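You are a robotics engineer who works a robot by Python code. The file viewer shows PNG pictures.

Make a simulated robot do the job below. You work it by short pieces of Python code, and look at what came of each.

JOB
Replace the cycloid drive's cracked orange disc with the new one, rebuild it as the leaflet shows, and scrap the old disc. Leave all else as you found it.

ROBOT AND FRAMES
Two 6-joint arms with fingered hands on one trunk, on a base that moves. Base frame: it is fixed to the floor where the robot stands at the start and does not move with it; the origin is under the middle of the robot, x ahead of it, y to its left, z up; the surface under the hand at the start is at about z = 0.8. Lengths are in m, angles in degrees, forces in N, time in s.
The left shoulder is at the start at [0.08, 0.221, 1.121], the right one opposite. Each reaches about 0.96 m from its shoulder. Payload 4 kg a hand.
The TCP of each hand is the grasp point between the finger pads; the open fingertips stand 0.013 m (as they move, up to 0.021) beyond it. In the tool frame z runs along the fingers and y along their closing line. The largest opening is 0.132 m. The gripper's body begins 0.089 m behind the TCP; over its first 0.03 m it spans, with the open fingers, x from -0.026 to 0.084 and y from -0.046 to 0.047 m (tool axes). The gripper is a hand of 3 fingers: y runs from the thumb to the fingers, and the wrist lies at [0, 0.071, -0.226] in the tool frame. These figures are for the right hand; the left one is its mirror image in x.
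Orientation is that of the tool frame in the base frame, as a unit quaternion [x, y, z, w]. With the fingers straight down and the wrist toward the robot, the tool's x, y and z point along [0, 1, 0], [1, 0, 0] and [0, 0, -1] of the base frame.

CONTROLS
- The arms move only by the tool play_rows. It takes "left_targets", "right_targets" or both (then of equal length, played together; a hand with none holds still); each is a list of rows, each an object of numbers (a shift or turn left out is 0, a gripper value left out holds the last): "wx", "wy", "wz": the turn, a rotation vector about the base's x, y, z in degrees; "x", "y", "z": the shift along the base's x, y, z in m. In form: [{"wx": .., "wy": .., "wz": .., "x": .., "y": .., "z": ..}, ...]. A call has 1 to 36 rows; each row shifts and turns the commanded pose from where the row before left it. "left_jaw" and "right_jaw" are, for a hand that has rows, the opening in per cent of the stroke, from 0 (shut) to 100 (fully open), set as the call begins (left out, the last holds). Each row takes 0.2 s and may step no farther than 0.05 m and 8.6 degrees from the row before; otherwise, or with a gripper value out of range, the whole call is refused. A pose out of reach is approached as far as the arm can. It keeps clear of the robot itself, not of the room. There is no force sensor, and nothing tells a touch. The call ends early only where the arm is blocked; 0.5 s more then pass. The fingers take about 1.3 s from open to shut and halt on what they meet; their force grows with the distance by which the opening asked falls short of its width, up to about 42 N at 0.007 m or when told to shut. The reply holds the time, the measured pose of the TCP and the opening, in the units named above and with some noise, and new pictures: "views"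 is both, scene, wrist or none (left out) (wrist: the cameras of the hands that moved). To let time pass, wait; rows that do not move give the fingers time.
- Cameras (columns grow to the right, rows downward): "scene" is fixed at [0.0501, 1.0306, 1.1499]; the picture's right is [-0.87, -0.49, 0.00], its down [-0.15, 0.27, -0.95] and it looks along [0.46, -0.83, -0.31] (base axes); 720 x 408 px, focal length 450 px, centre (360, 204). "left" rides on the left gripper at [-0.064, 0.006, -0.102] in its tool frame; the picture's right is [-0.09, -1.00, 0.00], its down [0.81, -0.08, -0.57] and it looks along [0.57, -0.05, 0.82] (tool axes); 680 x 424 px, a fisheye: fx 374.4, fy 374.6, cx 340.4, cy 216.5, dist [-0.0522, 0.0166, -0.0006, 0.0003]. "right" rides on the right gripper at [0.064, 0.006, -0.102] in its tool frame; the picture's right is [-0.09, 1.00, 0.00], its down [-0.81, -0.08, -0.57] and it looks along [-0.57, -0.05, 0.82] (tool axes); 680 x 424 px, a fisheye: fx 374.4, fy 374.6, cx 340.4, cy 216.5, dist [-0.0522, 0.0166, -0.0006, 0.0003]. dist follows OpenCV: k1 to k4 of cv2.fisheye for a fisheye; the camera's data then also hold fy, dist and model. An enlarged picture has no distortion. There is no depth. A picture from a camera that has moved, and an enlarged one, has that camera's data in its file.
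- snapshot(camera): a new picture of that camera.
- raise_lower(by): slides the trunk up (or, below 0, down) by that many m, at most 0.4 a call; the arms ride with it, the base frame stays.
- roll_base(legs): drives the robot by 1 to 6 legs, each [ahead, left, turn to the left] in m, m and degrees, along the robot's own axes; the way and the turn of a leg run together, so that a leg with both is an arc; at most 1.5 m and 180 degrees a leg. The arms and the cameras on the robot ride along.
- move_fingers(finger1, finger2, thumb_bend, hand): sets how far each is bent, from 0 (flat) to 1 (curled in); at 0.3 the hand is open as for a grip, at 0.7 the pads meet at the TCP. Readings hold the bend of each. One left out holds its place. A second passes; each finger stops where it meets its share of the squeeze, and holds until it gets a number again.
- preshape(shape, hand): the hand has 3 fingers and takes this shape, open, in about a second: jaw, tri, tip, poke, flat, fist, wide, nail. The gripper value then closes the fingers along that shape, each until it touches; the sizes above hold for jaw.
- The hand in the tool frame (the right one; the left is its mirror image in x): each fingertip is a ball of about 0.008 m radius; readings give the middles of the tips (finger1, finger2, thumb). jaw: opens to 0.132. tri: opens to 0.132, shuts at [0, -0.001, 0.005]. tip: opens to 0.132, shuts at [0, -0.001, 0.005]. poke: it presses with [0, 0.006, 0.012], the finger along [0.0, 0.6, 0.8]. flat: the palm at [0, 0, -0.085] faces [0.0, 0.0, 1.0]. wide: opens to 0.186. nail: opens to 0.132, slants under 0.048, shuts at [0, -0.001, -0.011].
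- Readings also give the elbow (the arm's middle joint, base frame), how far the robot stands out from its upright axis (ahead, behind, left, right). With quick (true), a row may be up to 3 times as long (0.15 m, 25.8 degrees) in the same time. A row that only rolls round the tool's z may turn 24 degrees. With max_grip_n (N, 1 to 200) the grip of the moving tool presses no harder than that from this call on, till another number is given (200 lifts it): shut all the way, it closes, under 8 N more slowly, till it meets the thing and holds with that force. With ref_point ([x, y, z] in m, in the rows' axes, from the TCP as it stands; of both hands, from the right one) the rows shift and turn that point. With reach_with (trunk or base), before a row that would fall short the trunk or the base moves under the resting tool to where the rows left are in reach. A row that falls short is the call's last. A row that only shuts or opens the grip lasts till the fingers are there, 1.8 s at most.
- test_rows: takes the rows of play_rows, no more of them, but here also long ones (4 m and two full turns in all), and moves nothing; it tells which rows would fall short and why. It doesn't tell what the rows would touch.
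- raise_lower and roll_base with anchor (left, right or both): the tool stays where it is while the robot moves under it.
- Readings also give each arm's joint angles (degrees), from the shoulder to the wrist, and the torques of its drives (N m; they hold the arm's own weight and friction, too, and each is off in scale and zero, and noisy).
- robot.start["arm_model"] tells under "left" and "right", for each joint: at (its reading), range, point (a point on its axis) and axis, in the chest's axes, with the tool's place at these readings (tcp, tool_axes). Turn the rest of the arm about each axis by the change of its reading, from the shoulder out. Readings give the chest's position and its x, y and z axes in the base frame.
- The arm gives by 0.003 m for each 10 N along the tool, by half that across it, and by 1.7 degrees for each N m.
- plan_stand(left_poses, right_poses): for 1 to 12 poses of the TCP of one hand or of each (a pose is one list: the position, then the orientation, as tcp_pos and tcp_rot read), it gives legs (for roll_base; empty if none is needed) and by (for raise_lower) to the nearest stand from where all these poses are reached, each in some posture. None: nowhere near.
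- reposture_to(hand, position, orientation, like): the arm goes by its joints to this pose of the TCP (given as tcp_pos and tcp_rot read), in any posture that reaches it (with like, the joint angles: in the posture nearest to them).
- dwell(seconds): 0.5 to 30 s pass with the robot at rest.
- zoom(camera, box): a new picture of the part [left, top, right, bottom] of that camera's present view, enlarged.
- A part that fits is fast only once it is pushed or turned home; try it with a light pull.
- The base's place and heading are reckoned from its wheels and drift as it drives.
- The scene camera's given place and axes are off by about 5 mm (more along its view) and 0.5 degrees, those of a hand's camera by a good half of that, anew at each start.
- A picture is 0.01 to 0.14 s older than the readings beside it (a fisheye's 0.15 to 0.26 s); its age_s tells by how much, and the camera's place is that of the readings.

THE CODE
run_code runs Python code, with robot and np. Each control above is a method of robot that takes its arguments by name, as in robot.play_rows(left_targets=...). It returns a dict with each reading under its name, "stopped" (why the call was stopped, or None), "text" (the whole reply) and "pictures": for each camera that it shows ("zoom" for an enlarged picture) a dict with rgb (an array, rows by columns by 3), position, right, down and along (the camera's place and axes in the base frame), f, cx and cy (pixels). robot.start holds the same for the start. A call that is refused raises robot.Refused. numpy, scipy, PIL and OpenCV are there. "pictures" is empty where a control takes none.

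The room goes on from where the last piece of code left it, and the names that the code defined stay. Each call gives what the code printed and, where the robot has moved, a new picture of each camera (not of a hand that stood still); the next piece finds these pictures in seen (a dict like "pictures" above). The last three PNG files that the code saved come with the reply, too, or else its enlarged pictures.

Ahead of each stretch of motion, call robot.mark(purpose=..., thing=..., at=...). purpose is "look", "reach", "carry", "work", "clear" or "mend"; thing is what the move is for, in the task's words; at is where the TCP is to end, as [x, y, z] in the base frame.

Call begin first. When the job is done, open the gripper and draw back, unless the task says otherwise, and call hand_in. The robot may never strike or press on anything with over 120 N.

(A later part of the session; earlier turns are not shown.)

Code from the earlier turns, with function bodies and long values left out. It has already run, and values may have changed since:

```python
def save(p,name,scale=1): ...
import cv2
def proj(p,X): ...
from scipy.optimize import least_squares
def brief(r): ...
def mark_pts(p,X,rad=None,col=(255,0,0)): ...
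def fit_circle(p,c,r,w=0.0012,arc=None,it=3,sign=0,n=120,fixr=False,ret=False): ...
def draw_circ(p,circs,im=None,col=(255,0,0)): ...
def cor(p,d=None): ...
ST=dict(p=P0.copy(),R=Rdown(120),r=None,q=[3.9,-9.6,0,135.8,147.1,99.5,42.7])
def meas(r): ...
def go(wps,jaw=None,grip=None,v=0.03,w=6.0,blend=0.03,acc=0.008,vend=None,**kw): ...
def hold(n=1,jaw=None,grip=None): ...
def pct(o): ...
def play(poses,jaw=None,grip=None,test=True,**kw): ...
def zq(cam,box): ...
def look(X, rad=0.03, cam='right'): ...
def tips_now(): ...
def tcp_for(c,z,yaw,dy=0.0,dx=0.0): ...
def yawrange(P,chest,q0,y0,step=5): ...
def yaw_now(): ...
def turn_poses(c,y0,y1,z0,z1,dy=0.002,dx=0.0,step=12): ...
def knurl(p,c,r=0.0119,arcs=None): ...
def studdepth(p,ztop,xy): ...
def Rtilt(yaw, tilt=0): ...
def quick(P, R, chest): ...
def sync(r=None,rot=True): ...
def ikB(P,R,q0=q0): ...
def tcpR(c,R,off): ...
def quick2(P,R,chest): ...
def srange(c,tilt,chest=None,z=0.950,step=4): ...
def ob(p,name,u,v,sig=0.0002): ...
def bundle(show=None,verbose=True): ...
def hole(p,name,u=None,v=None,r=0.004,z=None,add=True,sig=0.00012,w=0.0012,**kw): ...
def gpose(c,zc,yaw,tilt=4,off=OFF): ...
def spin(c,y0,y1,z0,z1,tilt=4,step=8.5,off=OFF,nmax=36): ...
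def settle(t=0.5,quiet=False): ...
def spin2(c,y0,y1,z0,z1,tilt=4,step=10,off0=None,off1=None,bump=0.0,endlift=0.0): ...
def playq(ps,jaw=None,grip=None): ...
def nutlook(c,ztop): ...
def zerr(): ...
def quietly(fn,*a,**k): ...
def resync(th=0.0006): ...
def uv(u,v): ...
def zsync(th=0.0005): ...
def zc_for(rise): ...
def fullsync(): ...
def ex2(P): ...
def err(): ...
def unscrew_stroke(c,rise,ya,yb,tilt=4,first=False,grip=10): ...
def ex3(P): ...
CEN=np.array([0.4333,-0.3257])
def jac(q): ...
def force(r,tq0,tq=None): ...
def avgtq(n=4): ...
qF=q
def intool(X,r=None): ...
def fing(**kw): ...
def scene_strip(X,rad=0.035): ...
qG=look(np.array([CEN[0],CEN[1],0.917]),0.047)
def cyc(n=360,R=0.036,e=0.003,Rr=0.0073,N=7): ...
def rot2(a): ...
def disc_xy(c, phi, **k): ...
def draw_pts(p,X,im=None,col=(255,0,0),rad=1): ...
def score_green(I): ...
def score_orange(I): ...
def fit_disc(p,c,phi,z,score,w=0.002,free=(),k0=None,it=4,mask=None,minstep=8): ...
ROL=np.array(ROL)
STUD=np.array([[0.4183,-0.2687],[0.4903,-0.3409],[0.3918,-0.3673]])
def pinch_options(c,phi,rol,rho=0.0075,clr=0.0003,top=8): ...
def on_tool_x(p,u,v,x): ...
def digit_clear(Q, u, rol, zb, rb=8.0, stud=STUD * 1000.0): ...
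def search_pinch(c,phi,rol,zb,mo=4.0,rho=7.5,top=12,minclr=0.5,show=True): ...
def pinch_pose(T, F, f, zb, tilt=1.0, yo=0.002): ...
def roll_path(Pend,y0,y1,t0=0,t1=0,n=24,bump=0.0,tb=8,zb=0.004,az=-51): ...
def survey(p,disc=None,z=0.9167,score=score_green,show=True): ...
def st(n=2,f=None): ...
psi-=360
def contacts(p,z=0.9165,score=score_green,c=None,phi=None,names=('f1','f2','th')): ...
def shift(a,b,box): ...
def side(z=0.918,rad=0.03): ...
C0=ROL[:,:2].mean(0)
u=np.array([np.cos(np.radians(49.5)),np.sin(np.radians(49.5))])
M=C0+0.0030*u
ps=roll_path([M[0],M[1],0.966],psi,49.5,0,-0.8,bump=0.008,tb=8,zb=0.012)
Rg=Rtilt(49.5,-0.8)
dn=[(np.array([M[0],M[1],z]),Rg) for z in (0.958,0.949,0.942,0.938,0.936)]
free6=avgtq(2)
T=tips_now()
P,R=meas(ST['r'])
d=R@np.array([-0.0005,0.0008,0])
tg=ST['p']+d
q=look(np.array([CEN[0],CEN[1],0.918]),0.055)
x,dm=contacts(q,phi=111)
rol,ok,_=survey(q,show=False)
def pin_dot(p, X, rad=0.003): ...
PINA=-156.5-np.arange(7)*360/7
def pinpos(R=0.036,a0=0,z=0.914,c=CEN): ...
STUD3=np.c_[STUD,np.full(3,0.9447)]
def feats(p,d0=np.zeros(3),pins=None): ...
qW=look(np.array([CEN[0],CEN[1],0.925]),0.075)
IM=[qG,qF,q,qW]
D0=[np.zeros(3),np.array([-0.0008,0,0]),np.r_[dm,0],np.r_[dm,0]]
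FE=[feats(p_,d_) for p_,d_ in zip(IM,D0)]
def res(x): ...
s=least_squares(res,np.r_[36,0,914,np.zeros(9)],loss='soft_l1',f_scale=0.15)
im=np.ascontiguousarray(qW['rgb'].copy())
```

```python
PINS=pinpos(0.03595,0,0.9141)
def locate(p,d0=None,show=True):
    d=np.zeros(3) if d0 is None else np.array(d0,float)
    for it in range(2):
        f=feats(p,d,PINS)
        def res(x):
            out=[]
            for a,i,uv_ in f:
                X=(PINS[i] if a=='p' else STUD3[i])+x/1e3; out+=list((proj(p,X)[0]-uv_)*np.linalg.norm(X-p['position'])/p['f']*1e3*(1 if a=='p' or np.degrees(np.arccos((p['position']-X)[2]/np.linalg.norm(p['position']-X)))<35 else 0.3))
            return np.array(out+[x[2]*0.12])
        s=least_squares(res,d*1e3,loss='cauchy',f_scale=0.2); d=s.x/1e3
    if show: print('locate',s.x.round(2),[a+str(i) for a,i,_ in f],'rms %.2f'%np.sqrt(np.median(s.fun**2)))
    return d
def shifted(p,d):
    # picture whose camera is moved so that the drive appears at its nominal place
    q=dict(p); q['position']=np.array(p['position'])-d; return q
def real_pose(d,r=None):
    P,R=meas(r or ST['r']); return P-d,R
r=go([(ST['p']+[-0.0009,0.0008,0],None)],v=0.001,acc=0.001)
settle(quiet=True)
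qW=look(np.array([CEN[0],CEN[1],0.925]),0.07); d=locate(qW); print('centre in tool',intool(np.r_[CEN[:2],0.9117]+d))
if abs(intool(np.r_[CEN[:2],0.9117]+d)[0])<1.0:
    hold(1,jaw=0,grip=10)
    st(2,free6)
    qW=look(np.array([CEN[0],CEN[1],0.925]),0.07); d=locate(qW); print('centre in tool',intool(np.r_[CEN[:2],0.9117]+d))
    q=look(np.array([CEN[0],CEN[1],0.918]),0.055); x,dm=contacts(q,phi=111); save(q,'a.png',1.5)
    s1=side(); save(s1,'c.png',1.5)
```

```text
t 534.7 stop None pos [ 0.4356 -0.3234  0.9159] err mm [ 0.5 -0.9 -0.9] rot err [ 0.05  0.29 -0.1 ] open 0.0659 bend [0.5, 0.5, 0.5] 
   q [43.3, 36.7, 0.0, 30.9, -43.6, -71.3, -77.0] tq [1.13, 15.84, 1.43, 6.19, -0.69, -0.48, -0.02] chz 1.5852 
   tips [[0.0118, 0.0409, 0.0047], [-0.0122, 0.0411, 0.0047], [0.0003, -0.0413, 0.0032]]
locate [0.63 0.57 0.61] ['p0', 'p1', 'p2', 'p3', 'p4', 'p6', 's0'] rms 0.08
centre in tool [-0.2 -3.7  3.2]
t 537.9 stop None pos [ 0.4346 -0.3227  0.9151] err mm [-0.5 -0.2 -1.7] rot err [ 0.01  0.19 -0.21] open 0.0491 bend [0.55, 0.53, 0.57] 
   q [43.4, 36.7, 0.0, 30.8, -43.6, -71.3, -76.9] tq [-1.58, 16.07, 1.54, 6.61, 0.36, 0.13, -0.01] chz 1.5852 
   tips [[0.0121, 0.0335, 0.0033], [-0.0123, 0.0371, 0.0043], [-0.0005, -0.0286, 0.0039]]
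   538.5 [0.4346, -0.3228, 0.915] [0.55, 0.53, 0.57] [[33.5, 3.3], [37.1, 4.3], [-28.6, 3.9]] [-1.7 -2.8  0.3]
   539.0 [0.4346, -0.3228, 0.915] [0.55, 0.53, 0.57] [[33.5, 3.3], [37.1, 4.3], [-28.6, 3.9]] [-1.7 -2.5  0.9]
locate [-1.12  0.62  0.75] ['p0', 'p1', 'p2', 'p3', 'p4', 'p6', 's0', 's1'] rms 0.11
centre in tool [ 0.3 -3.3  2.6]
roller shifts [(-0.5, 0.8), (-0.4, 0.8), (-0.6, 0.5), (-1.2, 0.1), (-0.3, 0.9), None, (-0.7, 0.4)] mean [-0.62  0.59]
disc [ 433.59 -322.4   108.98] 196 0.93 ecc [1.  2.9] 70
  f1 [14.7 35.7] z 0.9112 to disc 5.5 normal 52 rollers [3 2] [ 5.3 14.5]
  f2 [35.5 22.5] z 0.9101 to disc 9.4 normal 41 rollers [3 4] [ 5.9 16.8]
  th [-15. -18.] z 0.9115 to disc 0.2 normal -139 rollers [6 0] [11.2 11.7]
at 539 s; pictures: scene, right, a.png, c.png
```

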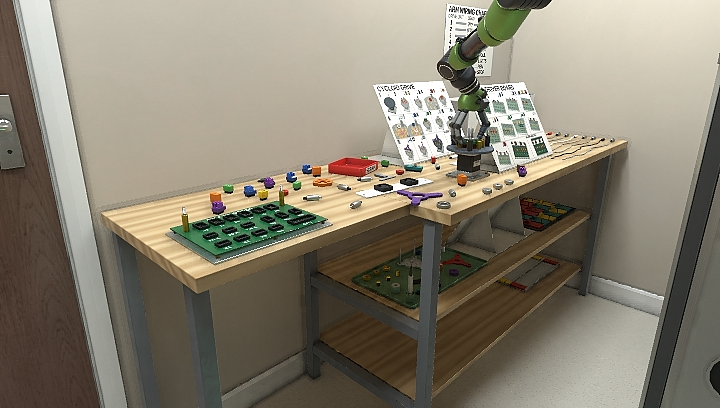

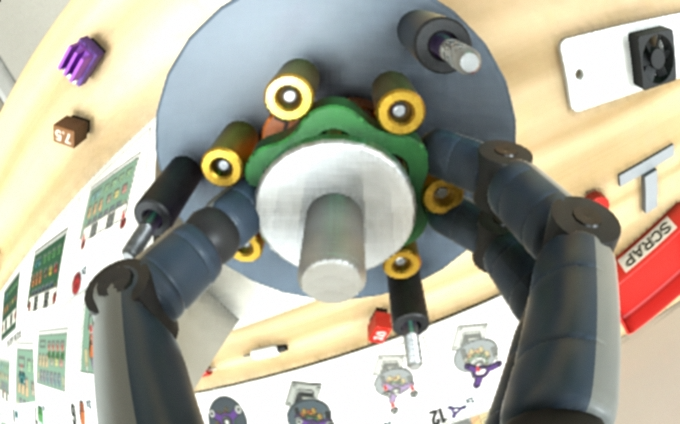

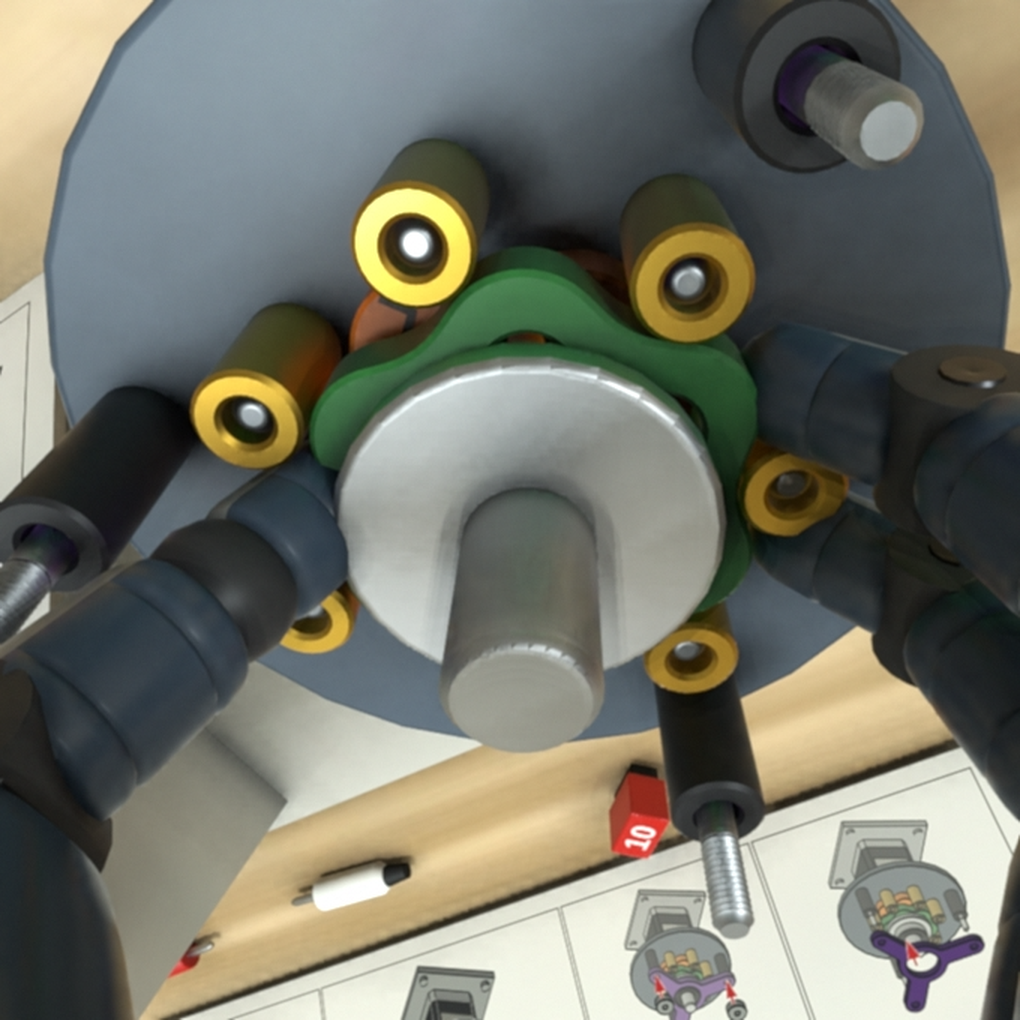

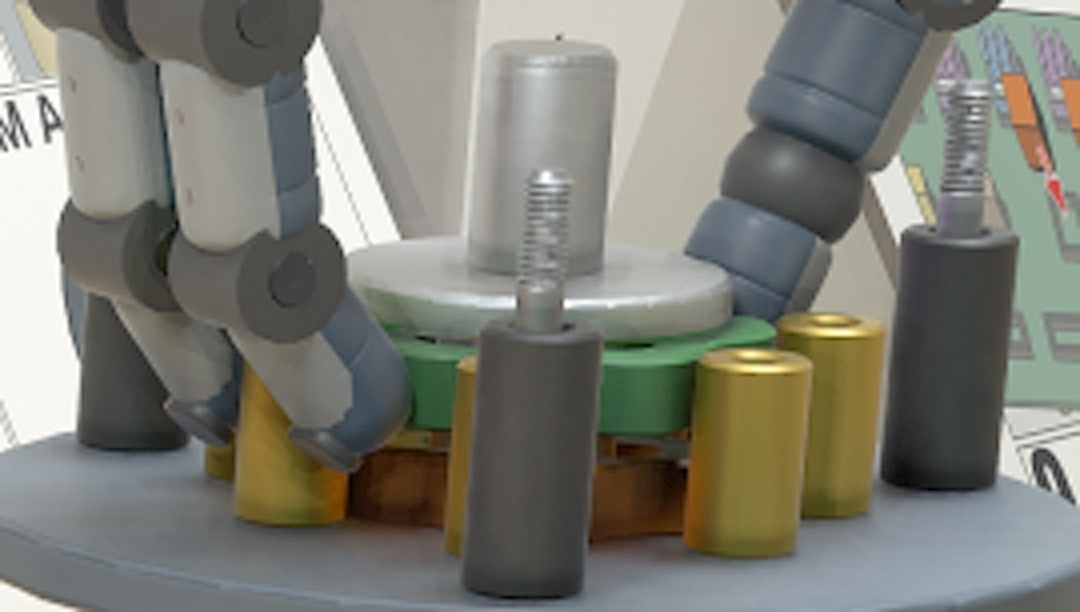

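```python
robot.mark(purpose='carry',thing='green disc with the flange on it',at=[0.467,-0.155,0.816])
u3=np.r_[u,0]; ims=[s1]
for k,dv in enumerate([-0.0015*u3+[0,0,0.002],[0,0,0.002],[0,0,0.002]]):
    r=quietly(play,[(ST['p']+np.array(dv)/2,ST['R']),(ST['p']+np.array(dv),ST['R'])],test=False)
    st(1,free6); ims.append(side())
save(np.vstack([np.hstack(ims[:2]),np.hstack(ims[2:])]),'c.png')
q=look(np.array([CEN[0],CEN[1],0.918]),0.055); save(q,'a.png',1.5)
```

```text
t 539.7 stop None pos [ 0.4336 -0.325   0.9166] err mm [-0.5 -1.3 -2.2] rot err [ 0.01  0.19 -0.21] open 0.0486 bend [0.55, 0.53, 0.57] 
   q [43.5, 36.3, 0.0, 31.7, -43.4, -71.6, -77.5] tq [-0.85, 17.18, 1.09, 7.58, -0.05, 0.11, 0.07] chz 1.5855 
   540.2 [0.4336, -0.325, 0.9168] [0.55, 0.53, 0.57] [[33.5, 3.3], [37.1, 4.3], [-28.6, 3.9]] [-1.4 -1.6 -0.4]

t 541.1 stop None pos [ 0.4336 -0.3245  0.9175] err mm [-0.5 -0.8 -3.3] rot err [ 0.01  0.19 -0.21] open 0.0486 bend [0.55, 0.53, 0.57] 
   q [43.5, 36.1, 0.0, 32.5, -43.3, -72.1, -77.9] tq [-1.49, 17.55, 1.4, 7.94, 0.08, 0.17, 0.05] chz 1.5856 
   541.6 [0.4336, -0.3246, 0.9177] [0.55, 0.53, 0.57] [[31.6, 3.6], [37.1, 4.3], [-28.3, 4.1]] [-2.  -2.1 -1.5]

t 542.5 stop None pos [ 0.4328 -0.3243  0.9214] err mm [-1.3 -0.6 -1.4] rot err [ 0.01  0.19 -0.21] open 0.0481 bend [0.55, 0.53, 0.57] 
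   q [43.5, 35.6, 0.0, 33.9, -43.1, -72.7, -78.5] tq [-1.28, 17.28, 1.41, 7.69, 0.07, 0.2, 0.08] chz 1.5856 
   543.0 [0.4328, -0.3244, 0.9214] [0.55, 0.53, 0.57] [[31.6, 3.6], [37.1, 4.3], [-28.3, 4.1]] [-2.3 -2.  -1.4]
at 545 s; pictures: scene, right, c.png, a.png
```

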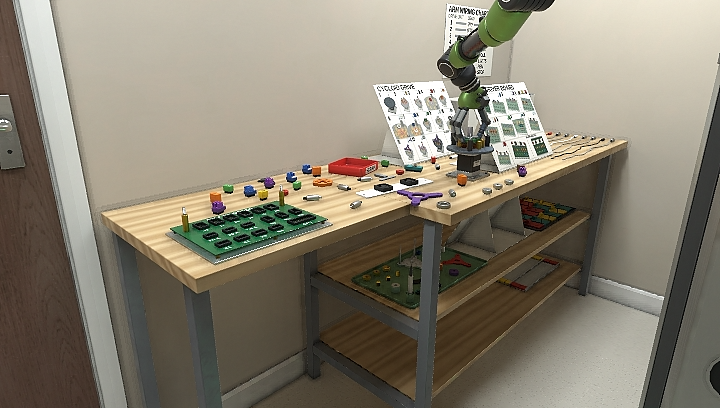

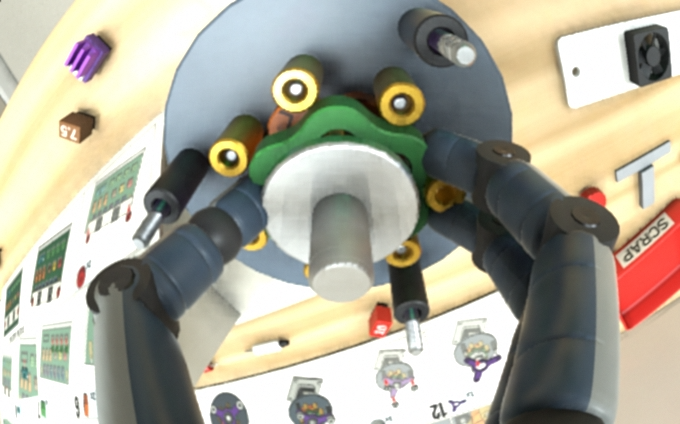

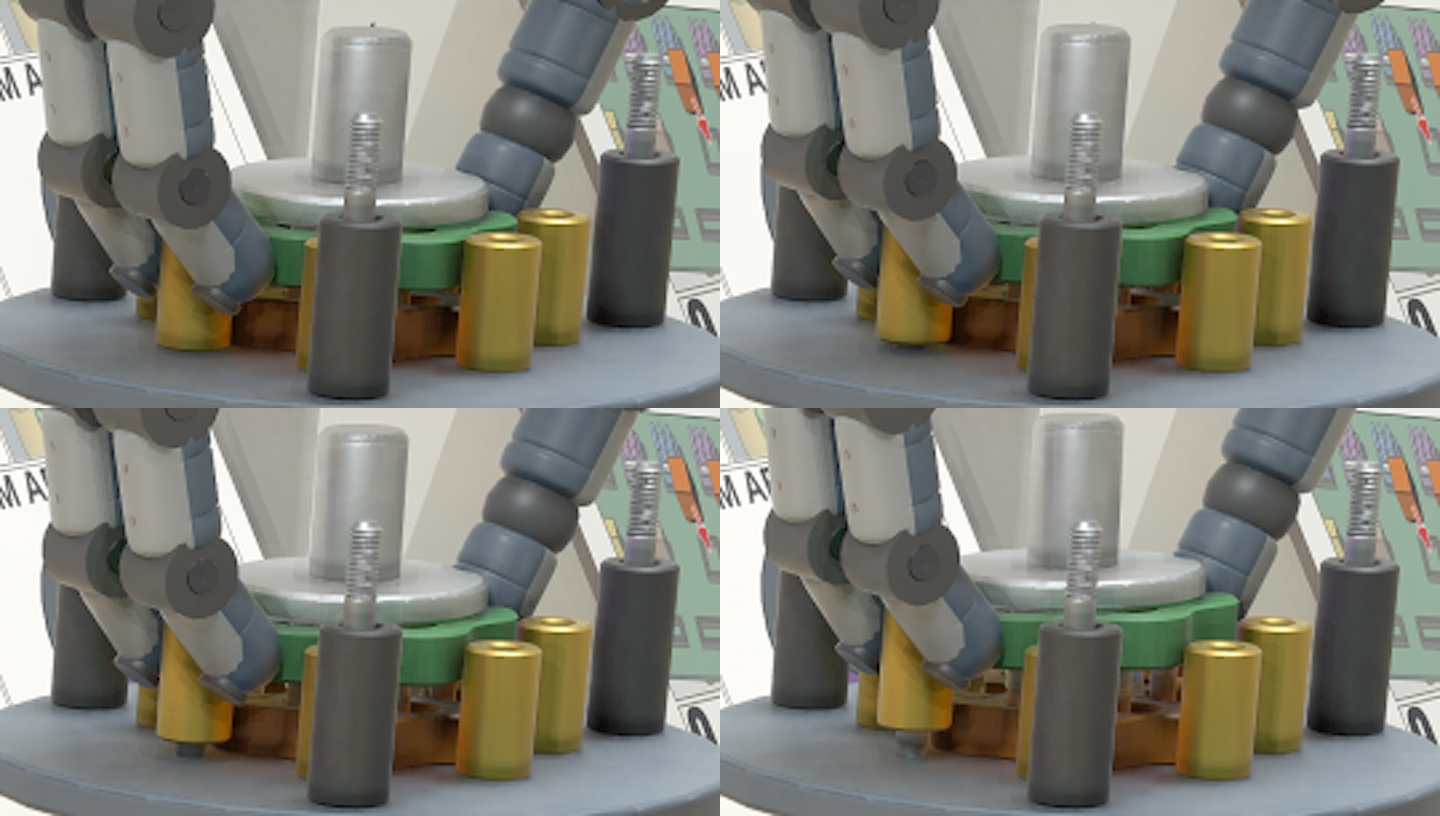

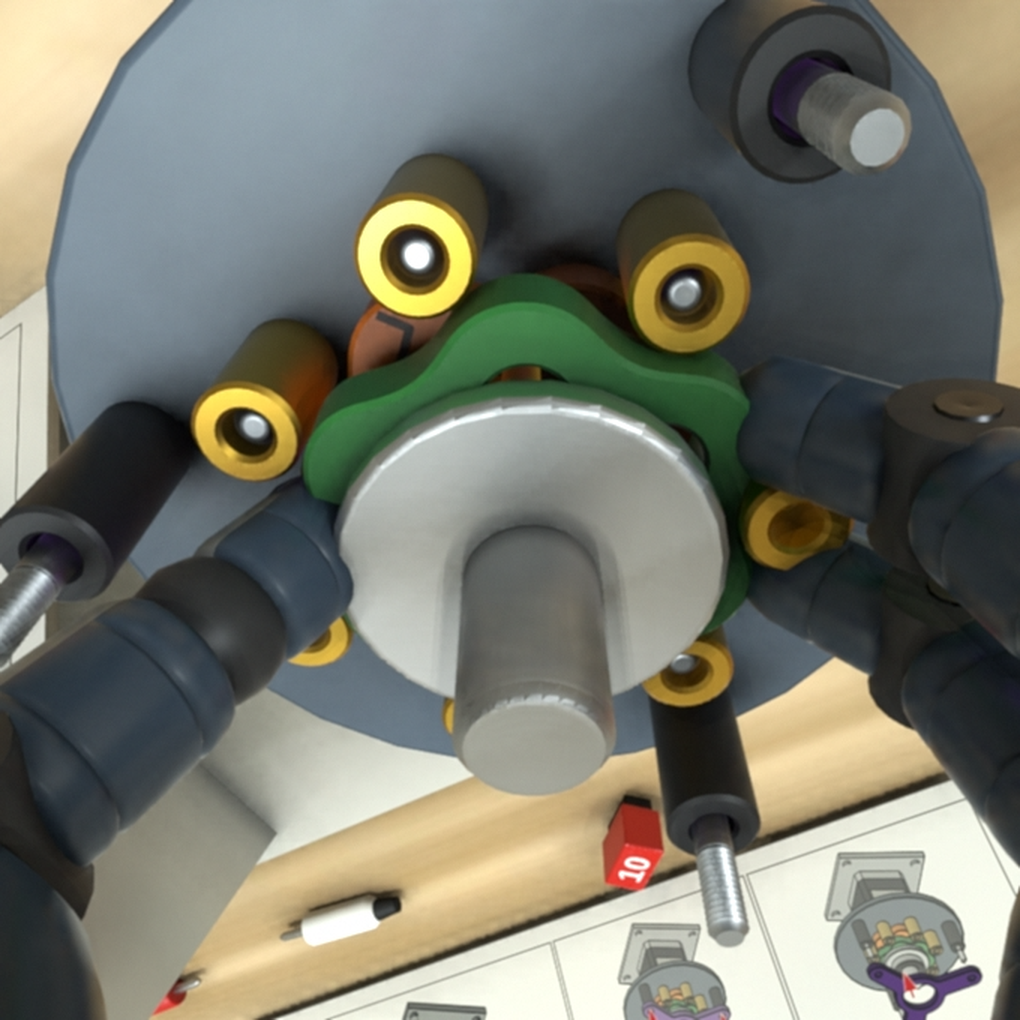

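```python
ims=[]
for k,dv in enumerate([-0.001*u3+[0,0,0.004],-0.0005*u3+[0,0,0.0035]]):
    r=quietly(play,[(ST['p']+np.array(dv)/2,ST['R']),(ST['p']+np.array(dv),ST['R'])],test=False)
    st(1,free6); ims.append(side(0.922))
save(np.vstack(ims),'c.png',1.5)
q=look(np.array([CEN[0],CEN[1],0.925]),0.055); save(q,'a.png',1.5)
```

```text
t 546.6 stop None pos [ 0.4332 -0.3257  0.9244] err mm [-0.3 -1.3 -2.4] rot err [ 0.01  0.19 -0.21] open 0.0456 bend [0.55, 0.53, 0.58] 
   q [43.6, 34.9, 0.0, 36.0, -42.8, -73.5, -79.5] tq [-0.55, 16.51, 1.24, 7.2, -0.26, -0.09, -0.04] chz 1.5856 
   547.1 [0.4332, -0.3259, 0.9245] [0.55, 0.53, 0.58] [[32.6, 4.7], [35.8, 4.3], [-26.6, 4.0]] [-0.3 -0.9 -1.3]

t 547.9 stop None pos [ 0.4332 -0.326   0.9295] err mm [ 0.  -1.2 -0.8] rot err [ 0.01  0.19 -0.21] open 0.0455 bend [0.55, 0.53, 0.58] 
   q [43.7, 34.2, 0.0, 37.9, -42.6, -74.5, -80.5] tq [0.09, 16.48, 1.48, 7.17, -0.46, -0.16, -0.02] chz 1.5856 
   548.4 [0.4332, -0.3261, 0.9294] [0.55, 0.53, 0.58] [[32.6, 4.7], [35.8, 4.3], [-26.8, 3.1]] [ 0.6 -0.  -0.3]
at 548 s; pictures: scene, right, c.png, a.png
```

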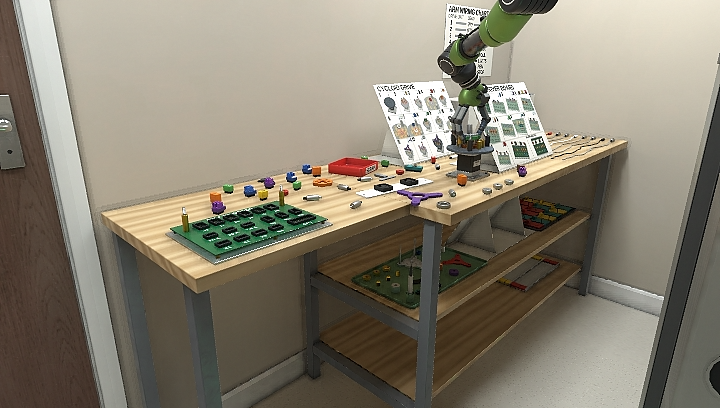

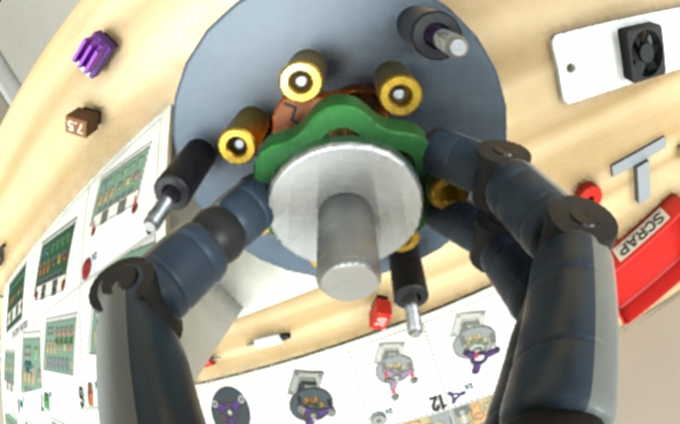

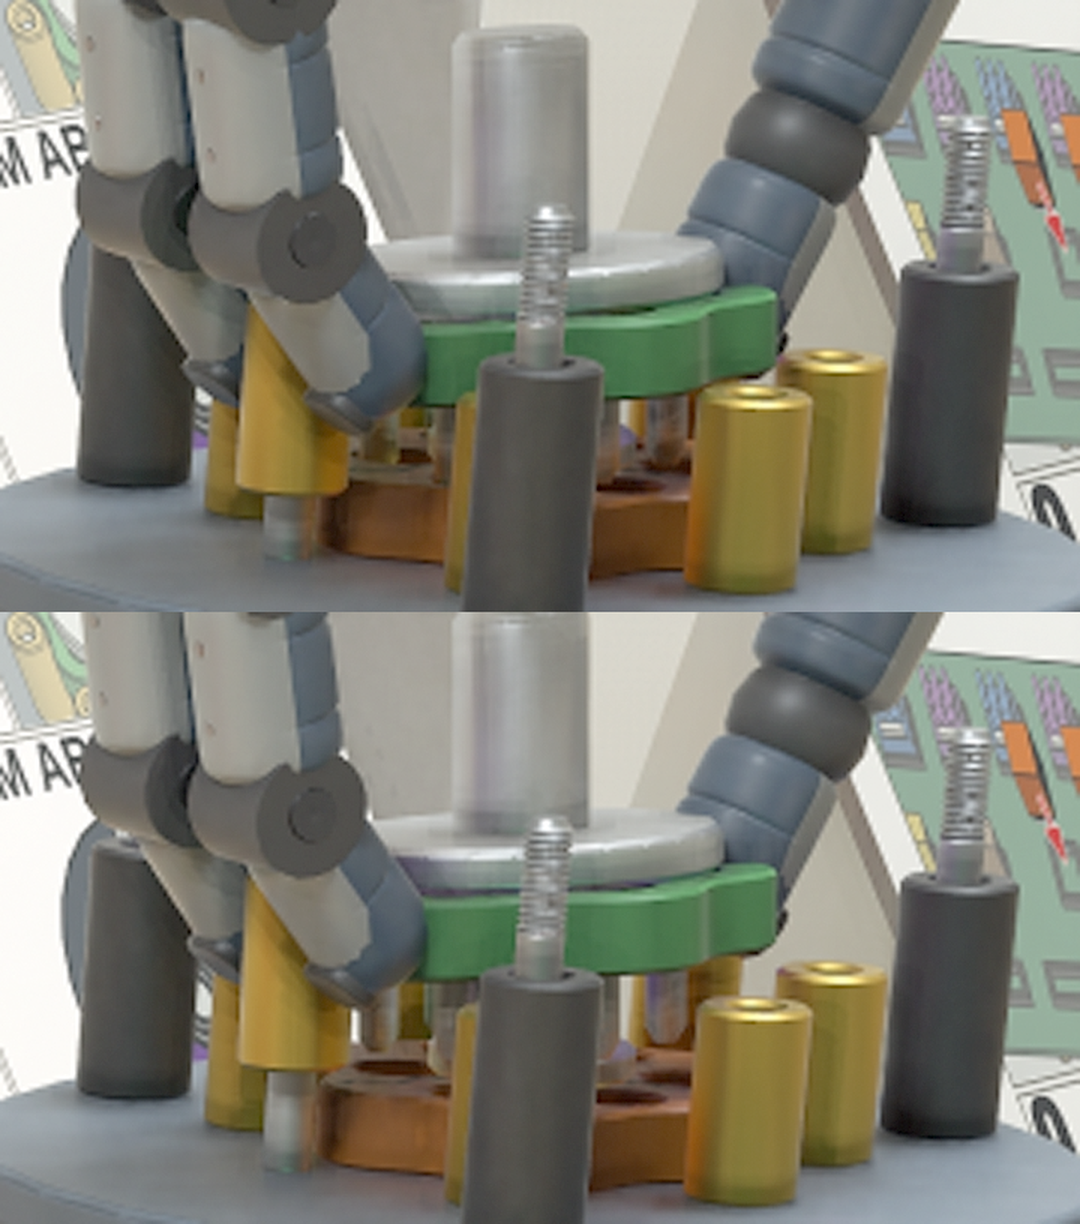

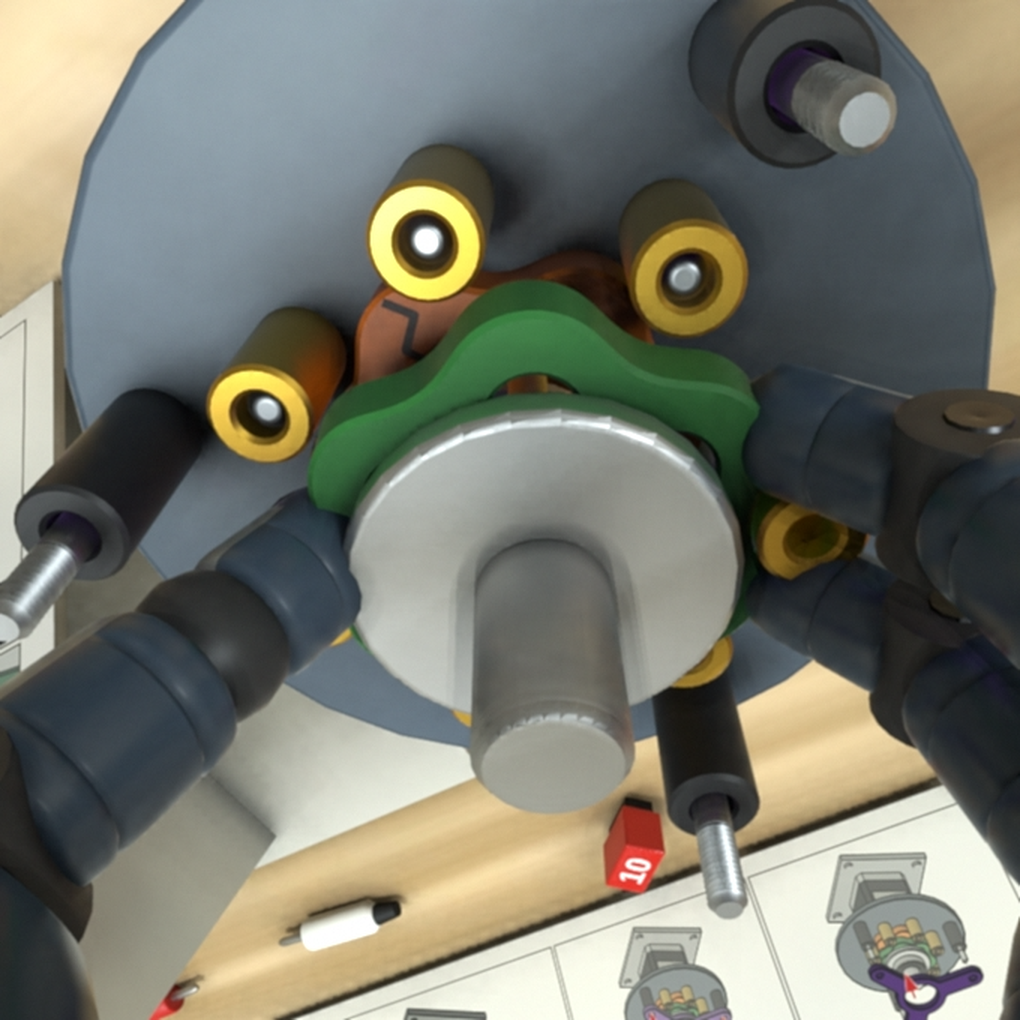

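```python
r=fing(finger2=0.465)
st(1,free6)
save(side(0.922),'c.png',1.5)
q=look(np.array([CEN[0],CEN[1],0.925]),0.055); save(q,'a.png',1.5)
```

```text
t 549.3 stop None pos [ 0.4328 -0.3264  0.9299] err mm [-0.4 -1.6 -0.4] rot err [ 0.01  0.19 -0.21] open 0.0462 bend [0.54, 0.43, 0.59] 
   q [43.7, 34.2, 0.0, 37.9, -42.6, -74.5, -80.5] tq [-0.91, 16.17, 1.5, 7.14, 0.01, 0.13, 0.03] chz 1.5856 
   tips [[0.0124, 0.0349, 0.0062], [-0.0113, 0.0516, 0.0046], [0.0001, -0.0249, 0.0032]]
   549.8 [0.4329, -0.3264, 0.9299] [0.54, 0.43, 0.59] [[34.9, 6.2], [51.6, 4.6], [-24.9, 3.2]] [-1.7 -1.9 -0.1]
at 550 s; pictures: scene, c.png, a.png
```

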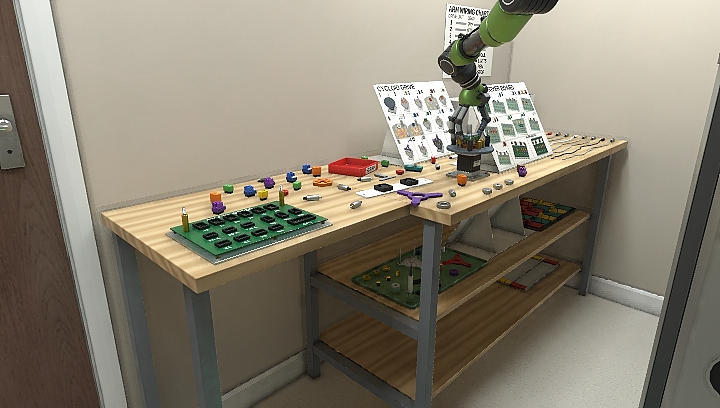

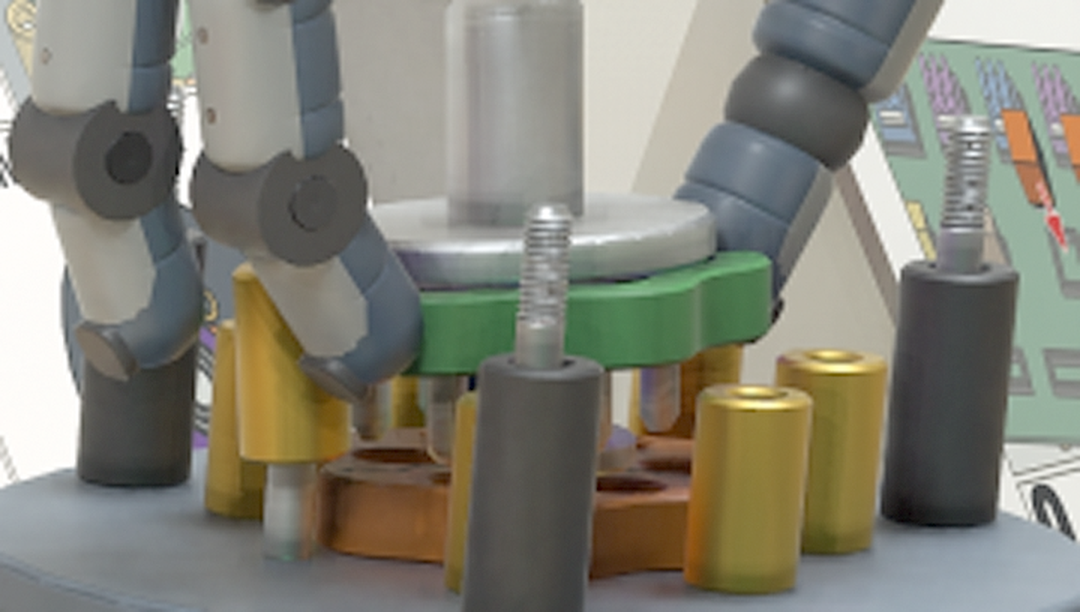

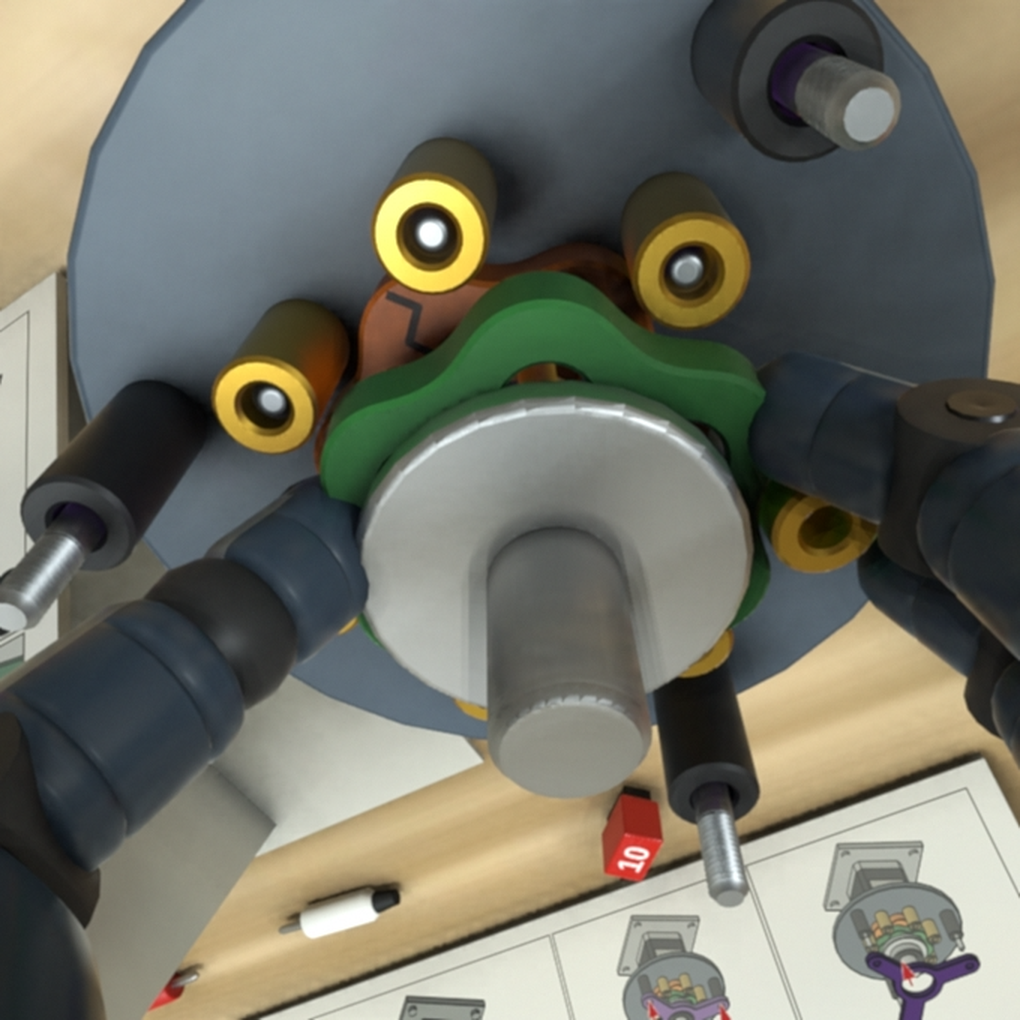

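```python
xt=ST['R'][:,0]*[1,1,0]
dv=-0.0028*u3+0.0008*xt
r=quietly(play,[(ST['p']+dv/2,ST['R']),(ST['p']+dv,ST['R'])],test=False)
st(1,free6)
save(side(0.922),'c.png',1.5)
q=look(np.array([CEN[0],CEN[1],0.925]),0.055); save(q,'a.png',1.5)
```

```text
t 550.4 stop None pos [ 0.4305 -0.327   0.9296] err mm [-0.2 -0.6 -0.7] rot err [ 0.12  0.15 -0.21] open 0.0463 bend [0.53, 0.43, 0.6] 
   q [43.9, 34.0, 0.0, 38.2, -42.6, -74.4, -80.8] tq [-0.11, 17.24, 1.54, 6.98, -0.31, 0.14, 0.01] chz 1.5856 
   550.9 [0.4304, -0.3274, 0.9298] [0.53, 0.43, 0.6] [[37.0, 5.7], [51.6, 4.6], [-24.2, 3.3]] [-0.2 -0.3 -0.9]
at 551 s; pictures: scene, c.png, a.png
```

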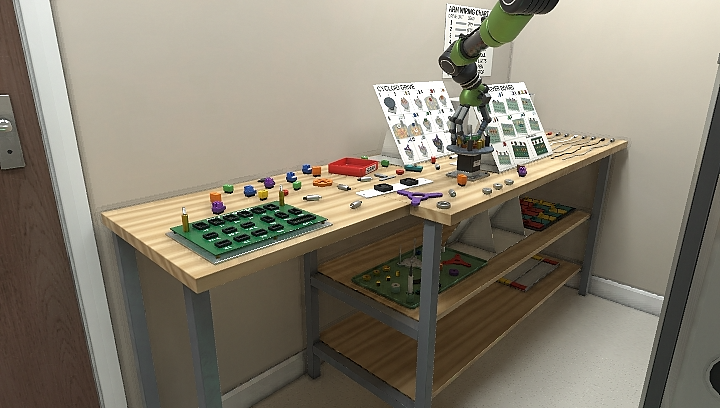

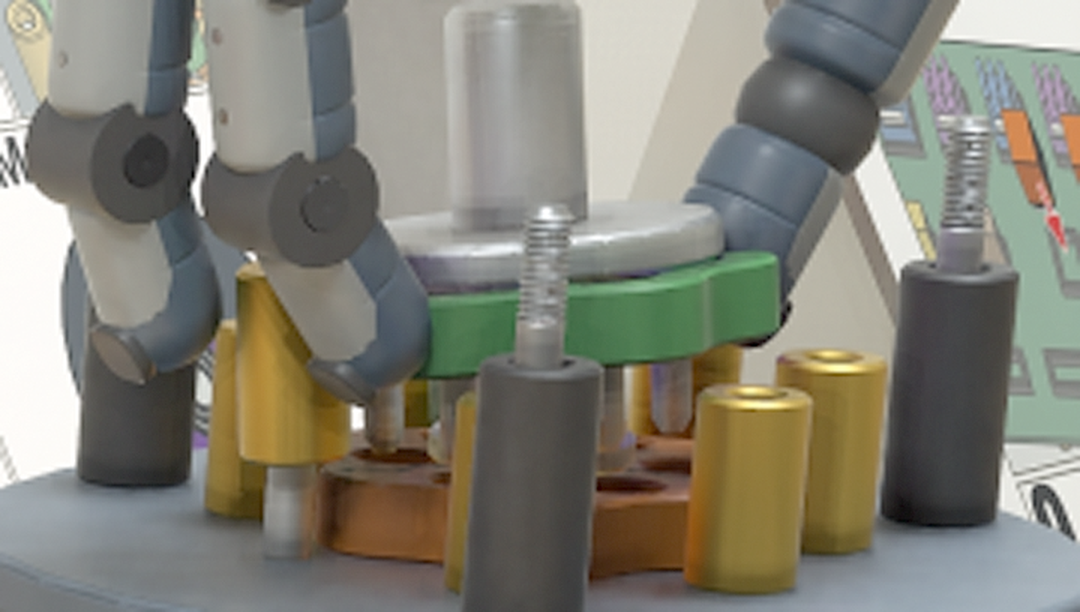

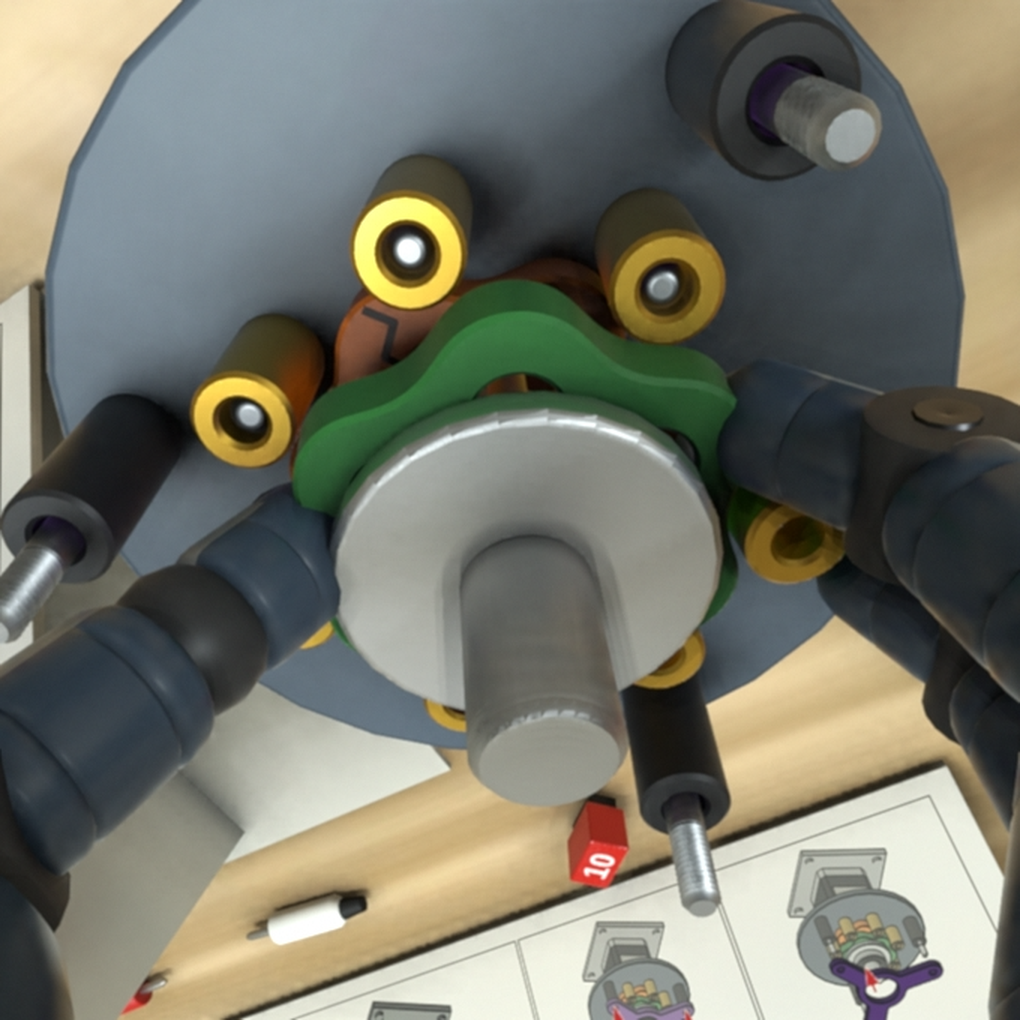

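```python
dv=-0.0012*u3+0.0018*xt
r=quietly(play,[(ST['p']+dv/2,ST['R']),(ST['p']+dv,ST['R'])],test=False)
st(1,free6)
save(side(0.922),'c.png',1.5)
q=look(np.array([CEN[0],CEN[1],0.925]),0.055); save(q,'a.png',1.5)
```

```text
t 551.7 stop None pos [ 0.4293 -0.3266  0.9292] err mm [ 0.7 -0.4 -1.1] rot err [ 0.01  0.19 -0.21] open 0.0463 bend [0.53, 0.43, 0.6] 
   q [44.0, 33.4, 0.0, 39.3, -42.5, -74.6, -81.2] tq [-0.23, 16.11, 1.43, 7.39, -0.38, -0.13, -0.04] chz 1.5856 
   552.2 [0.4292, -0.3266, 0.9291] [0.53, 0.43, 0.6] [[37.0, 5.7], [51.6, 4.6], [-24.2, 3.3]] [ 0.4 -0.5  0.3]
at 552 s; pictures: scene, c.png, a.png
```

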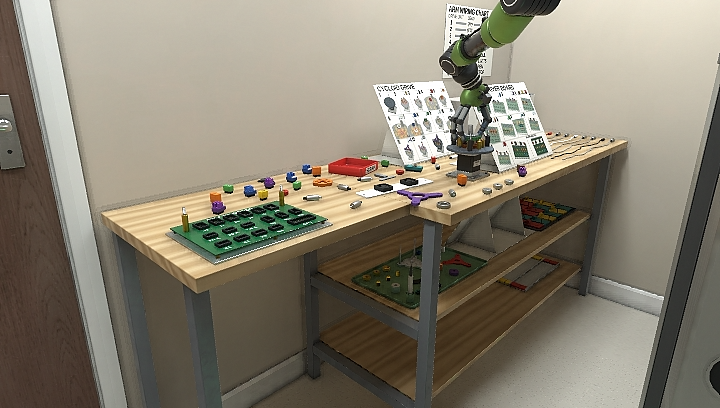

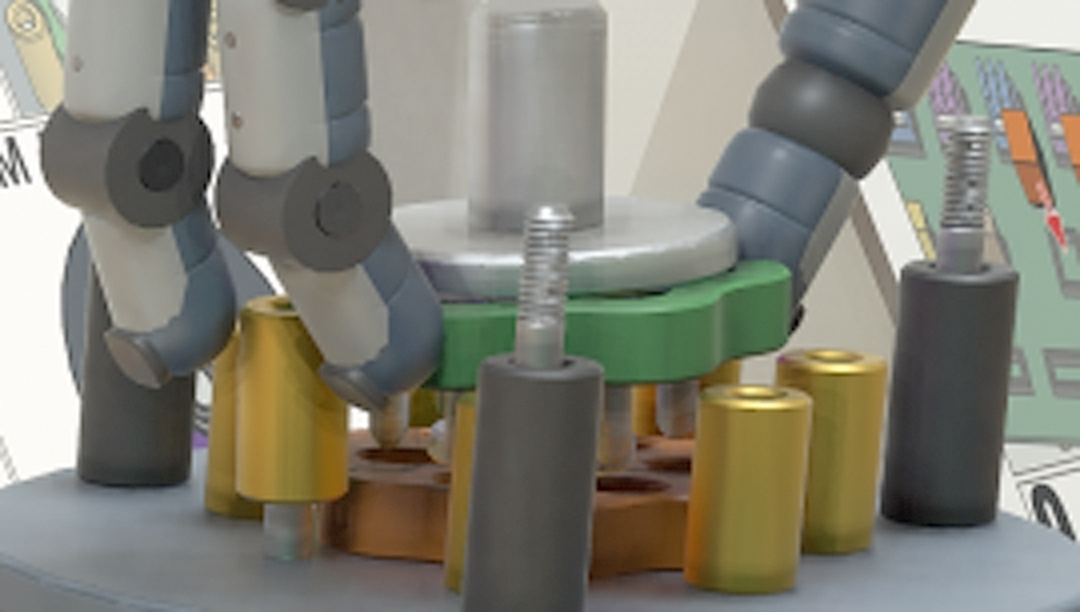

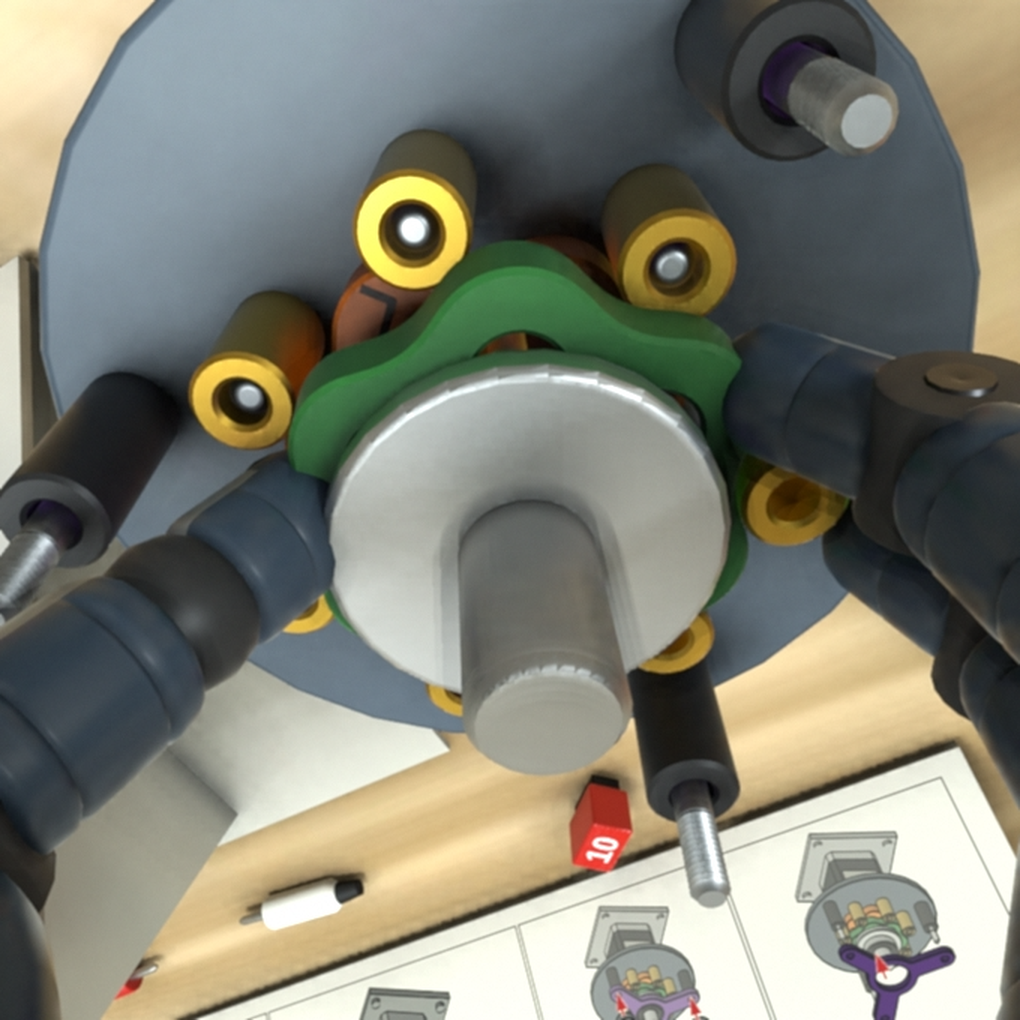

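```python
dv=-0.0010*u3+0.0008*xt+[0,0,0.004]
r=quietly(play,[(ST['p']+dv*[0.7,0.7,0.3],ST['R']),(ST['p']+dv*[1,1,0.7],ST['R']),(ST['p']+dv,ST['R'])],test=False)
st(1,free6)
save(side(0.922),'c.png',1.5)
q=look(np.array([CEN[0],CEN[1],0.928]),0.055); save(q,'a.png',1.5)
```

```text
t 553.0 stop None pos [ 0.4272 -0.3247  0.9332] err mm [-0.1  1.7 -1.1] rot err [ 0.08  0.04 -0.21] open 0.0464 bend [0.52, 0.46, 0.6] 
   q [44.2, 32.7, 0.0, 41.2, -42.3, -75.4, -82.1] tq [-0.17, 15.83, 1.6, 7.64, -0.46, -0.11, 0.01] chz 1.5855 
   553.5 [0.4272, -0.3246, 0.9332] [0.52, 0.46, 0.6] [[36.2, 5.4], [48.1, 5.0], [-22.7, 3.0]] [0.2 0.6 1. ]
at 554 s; pictures: scene, right, c.png, a.png
```

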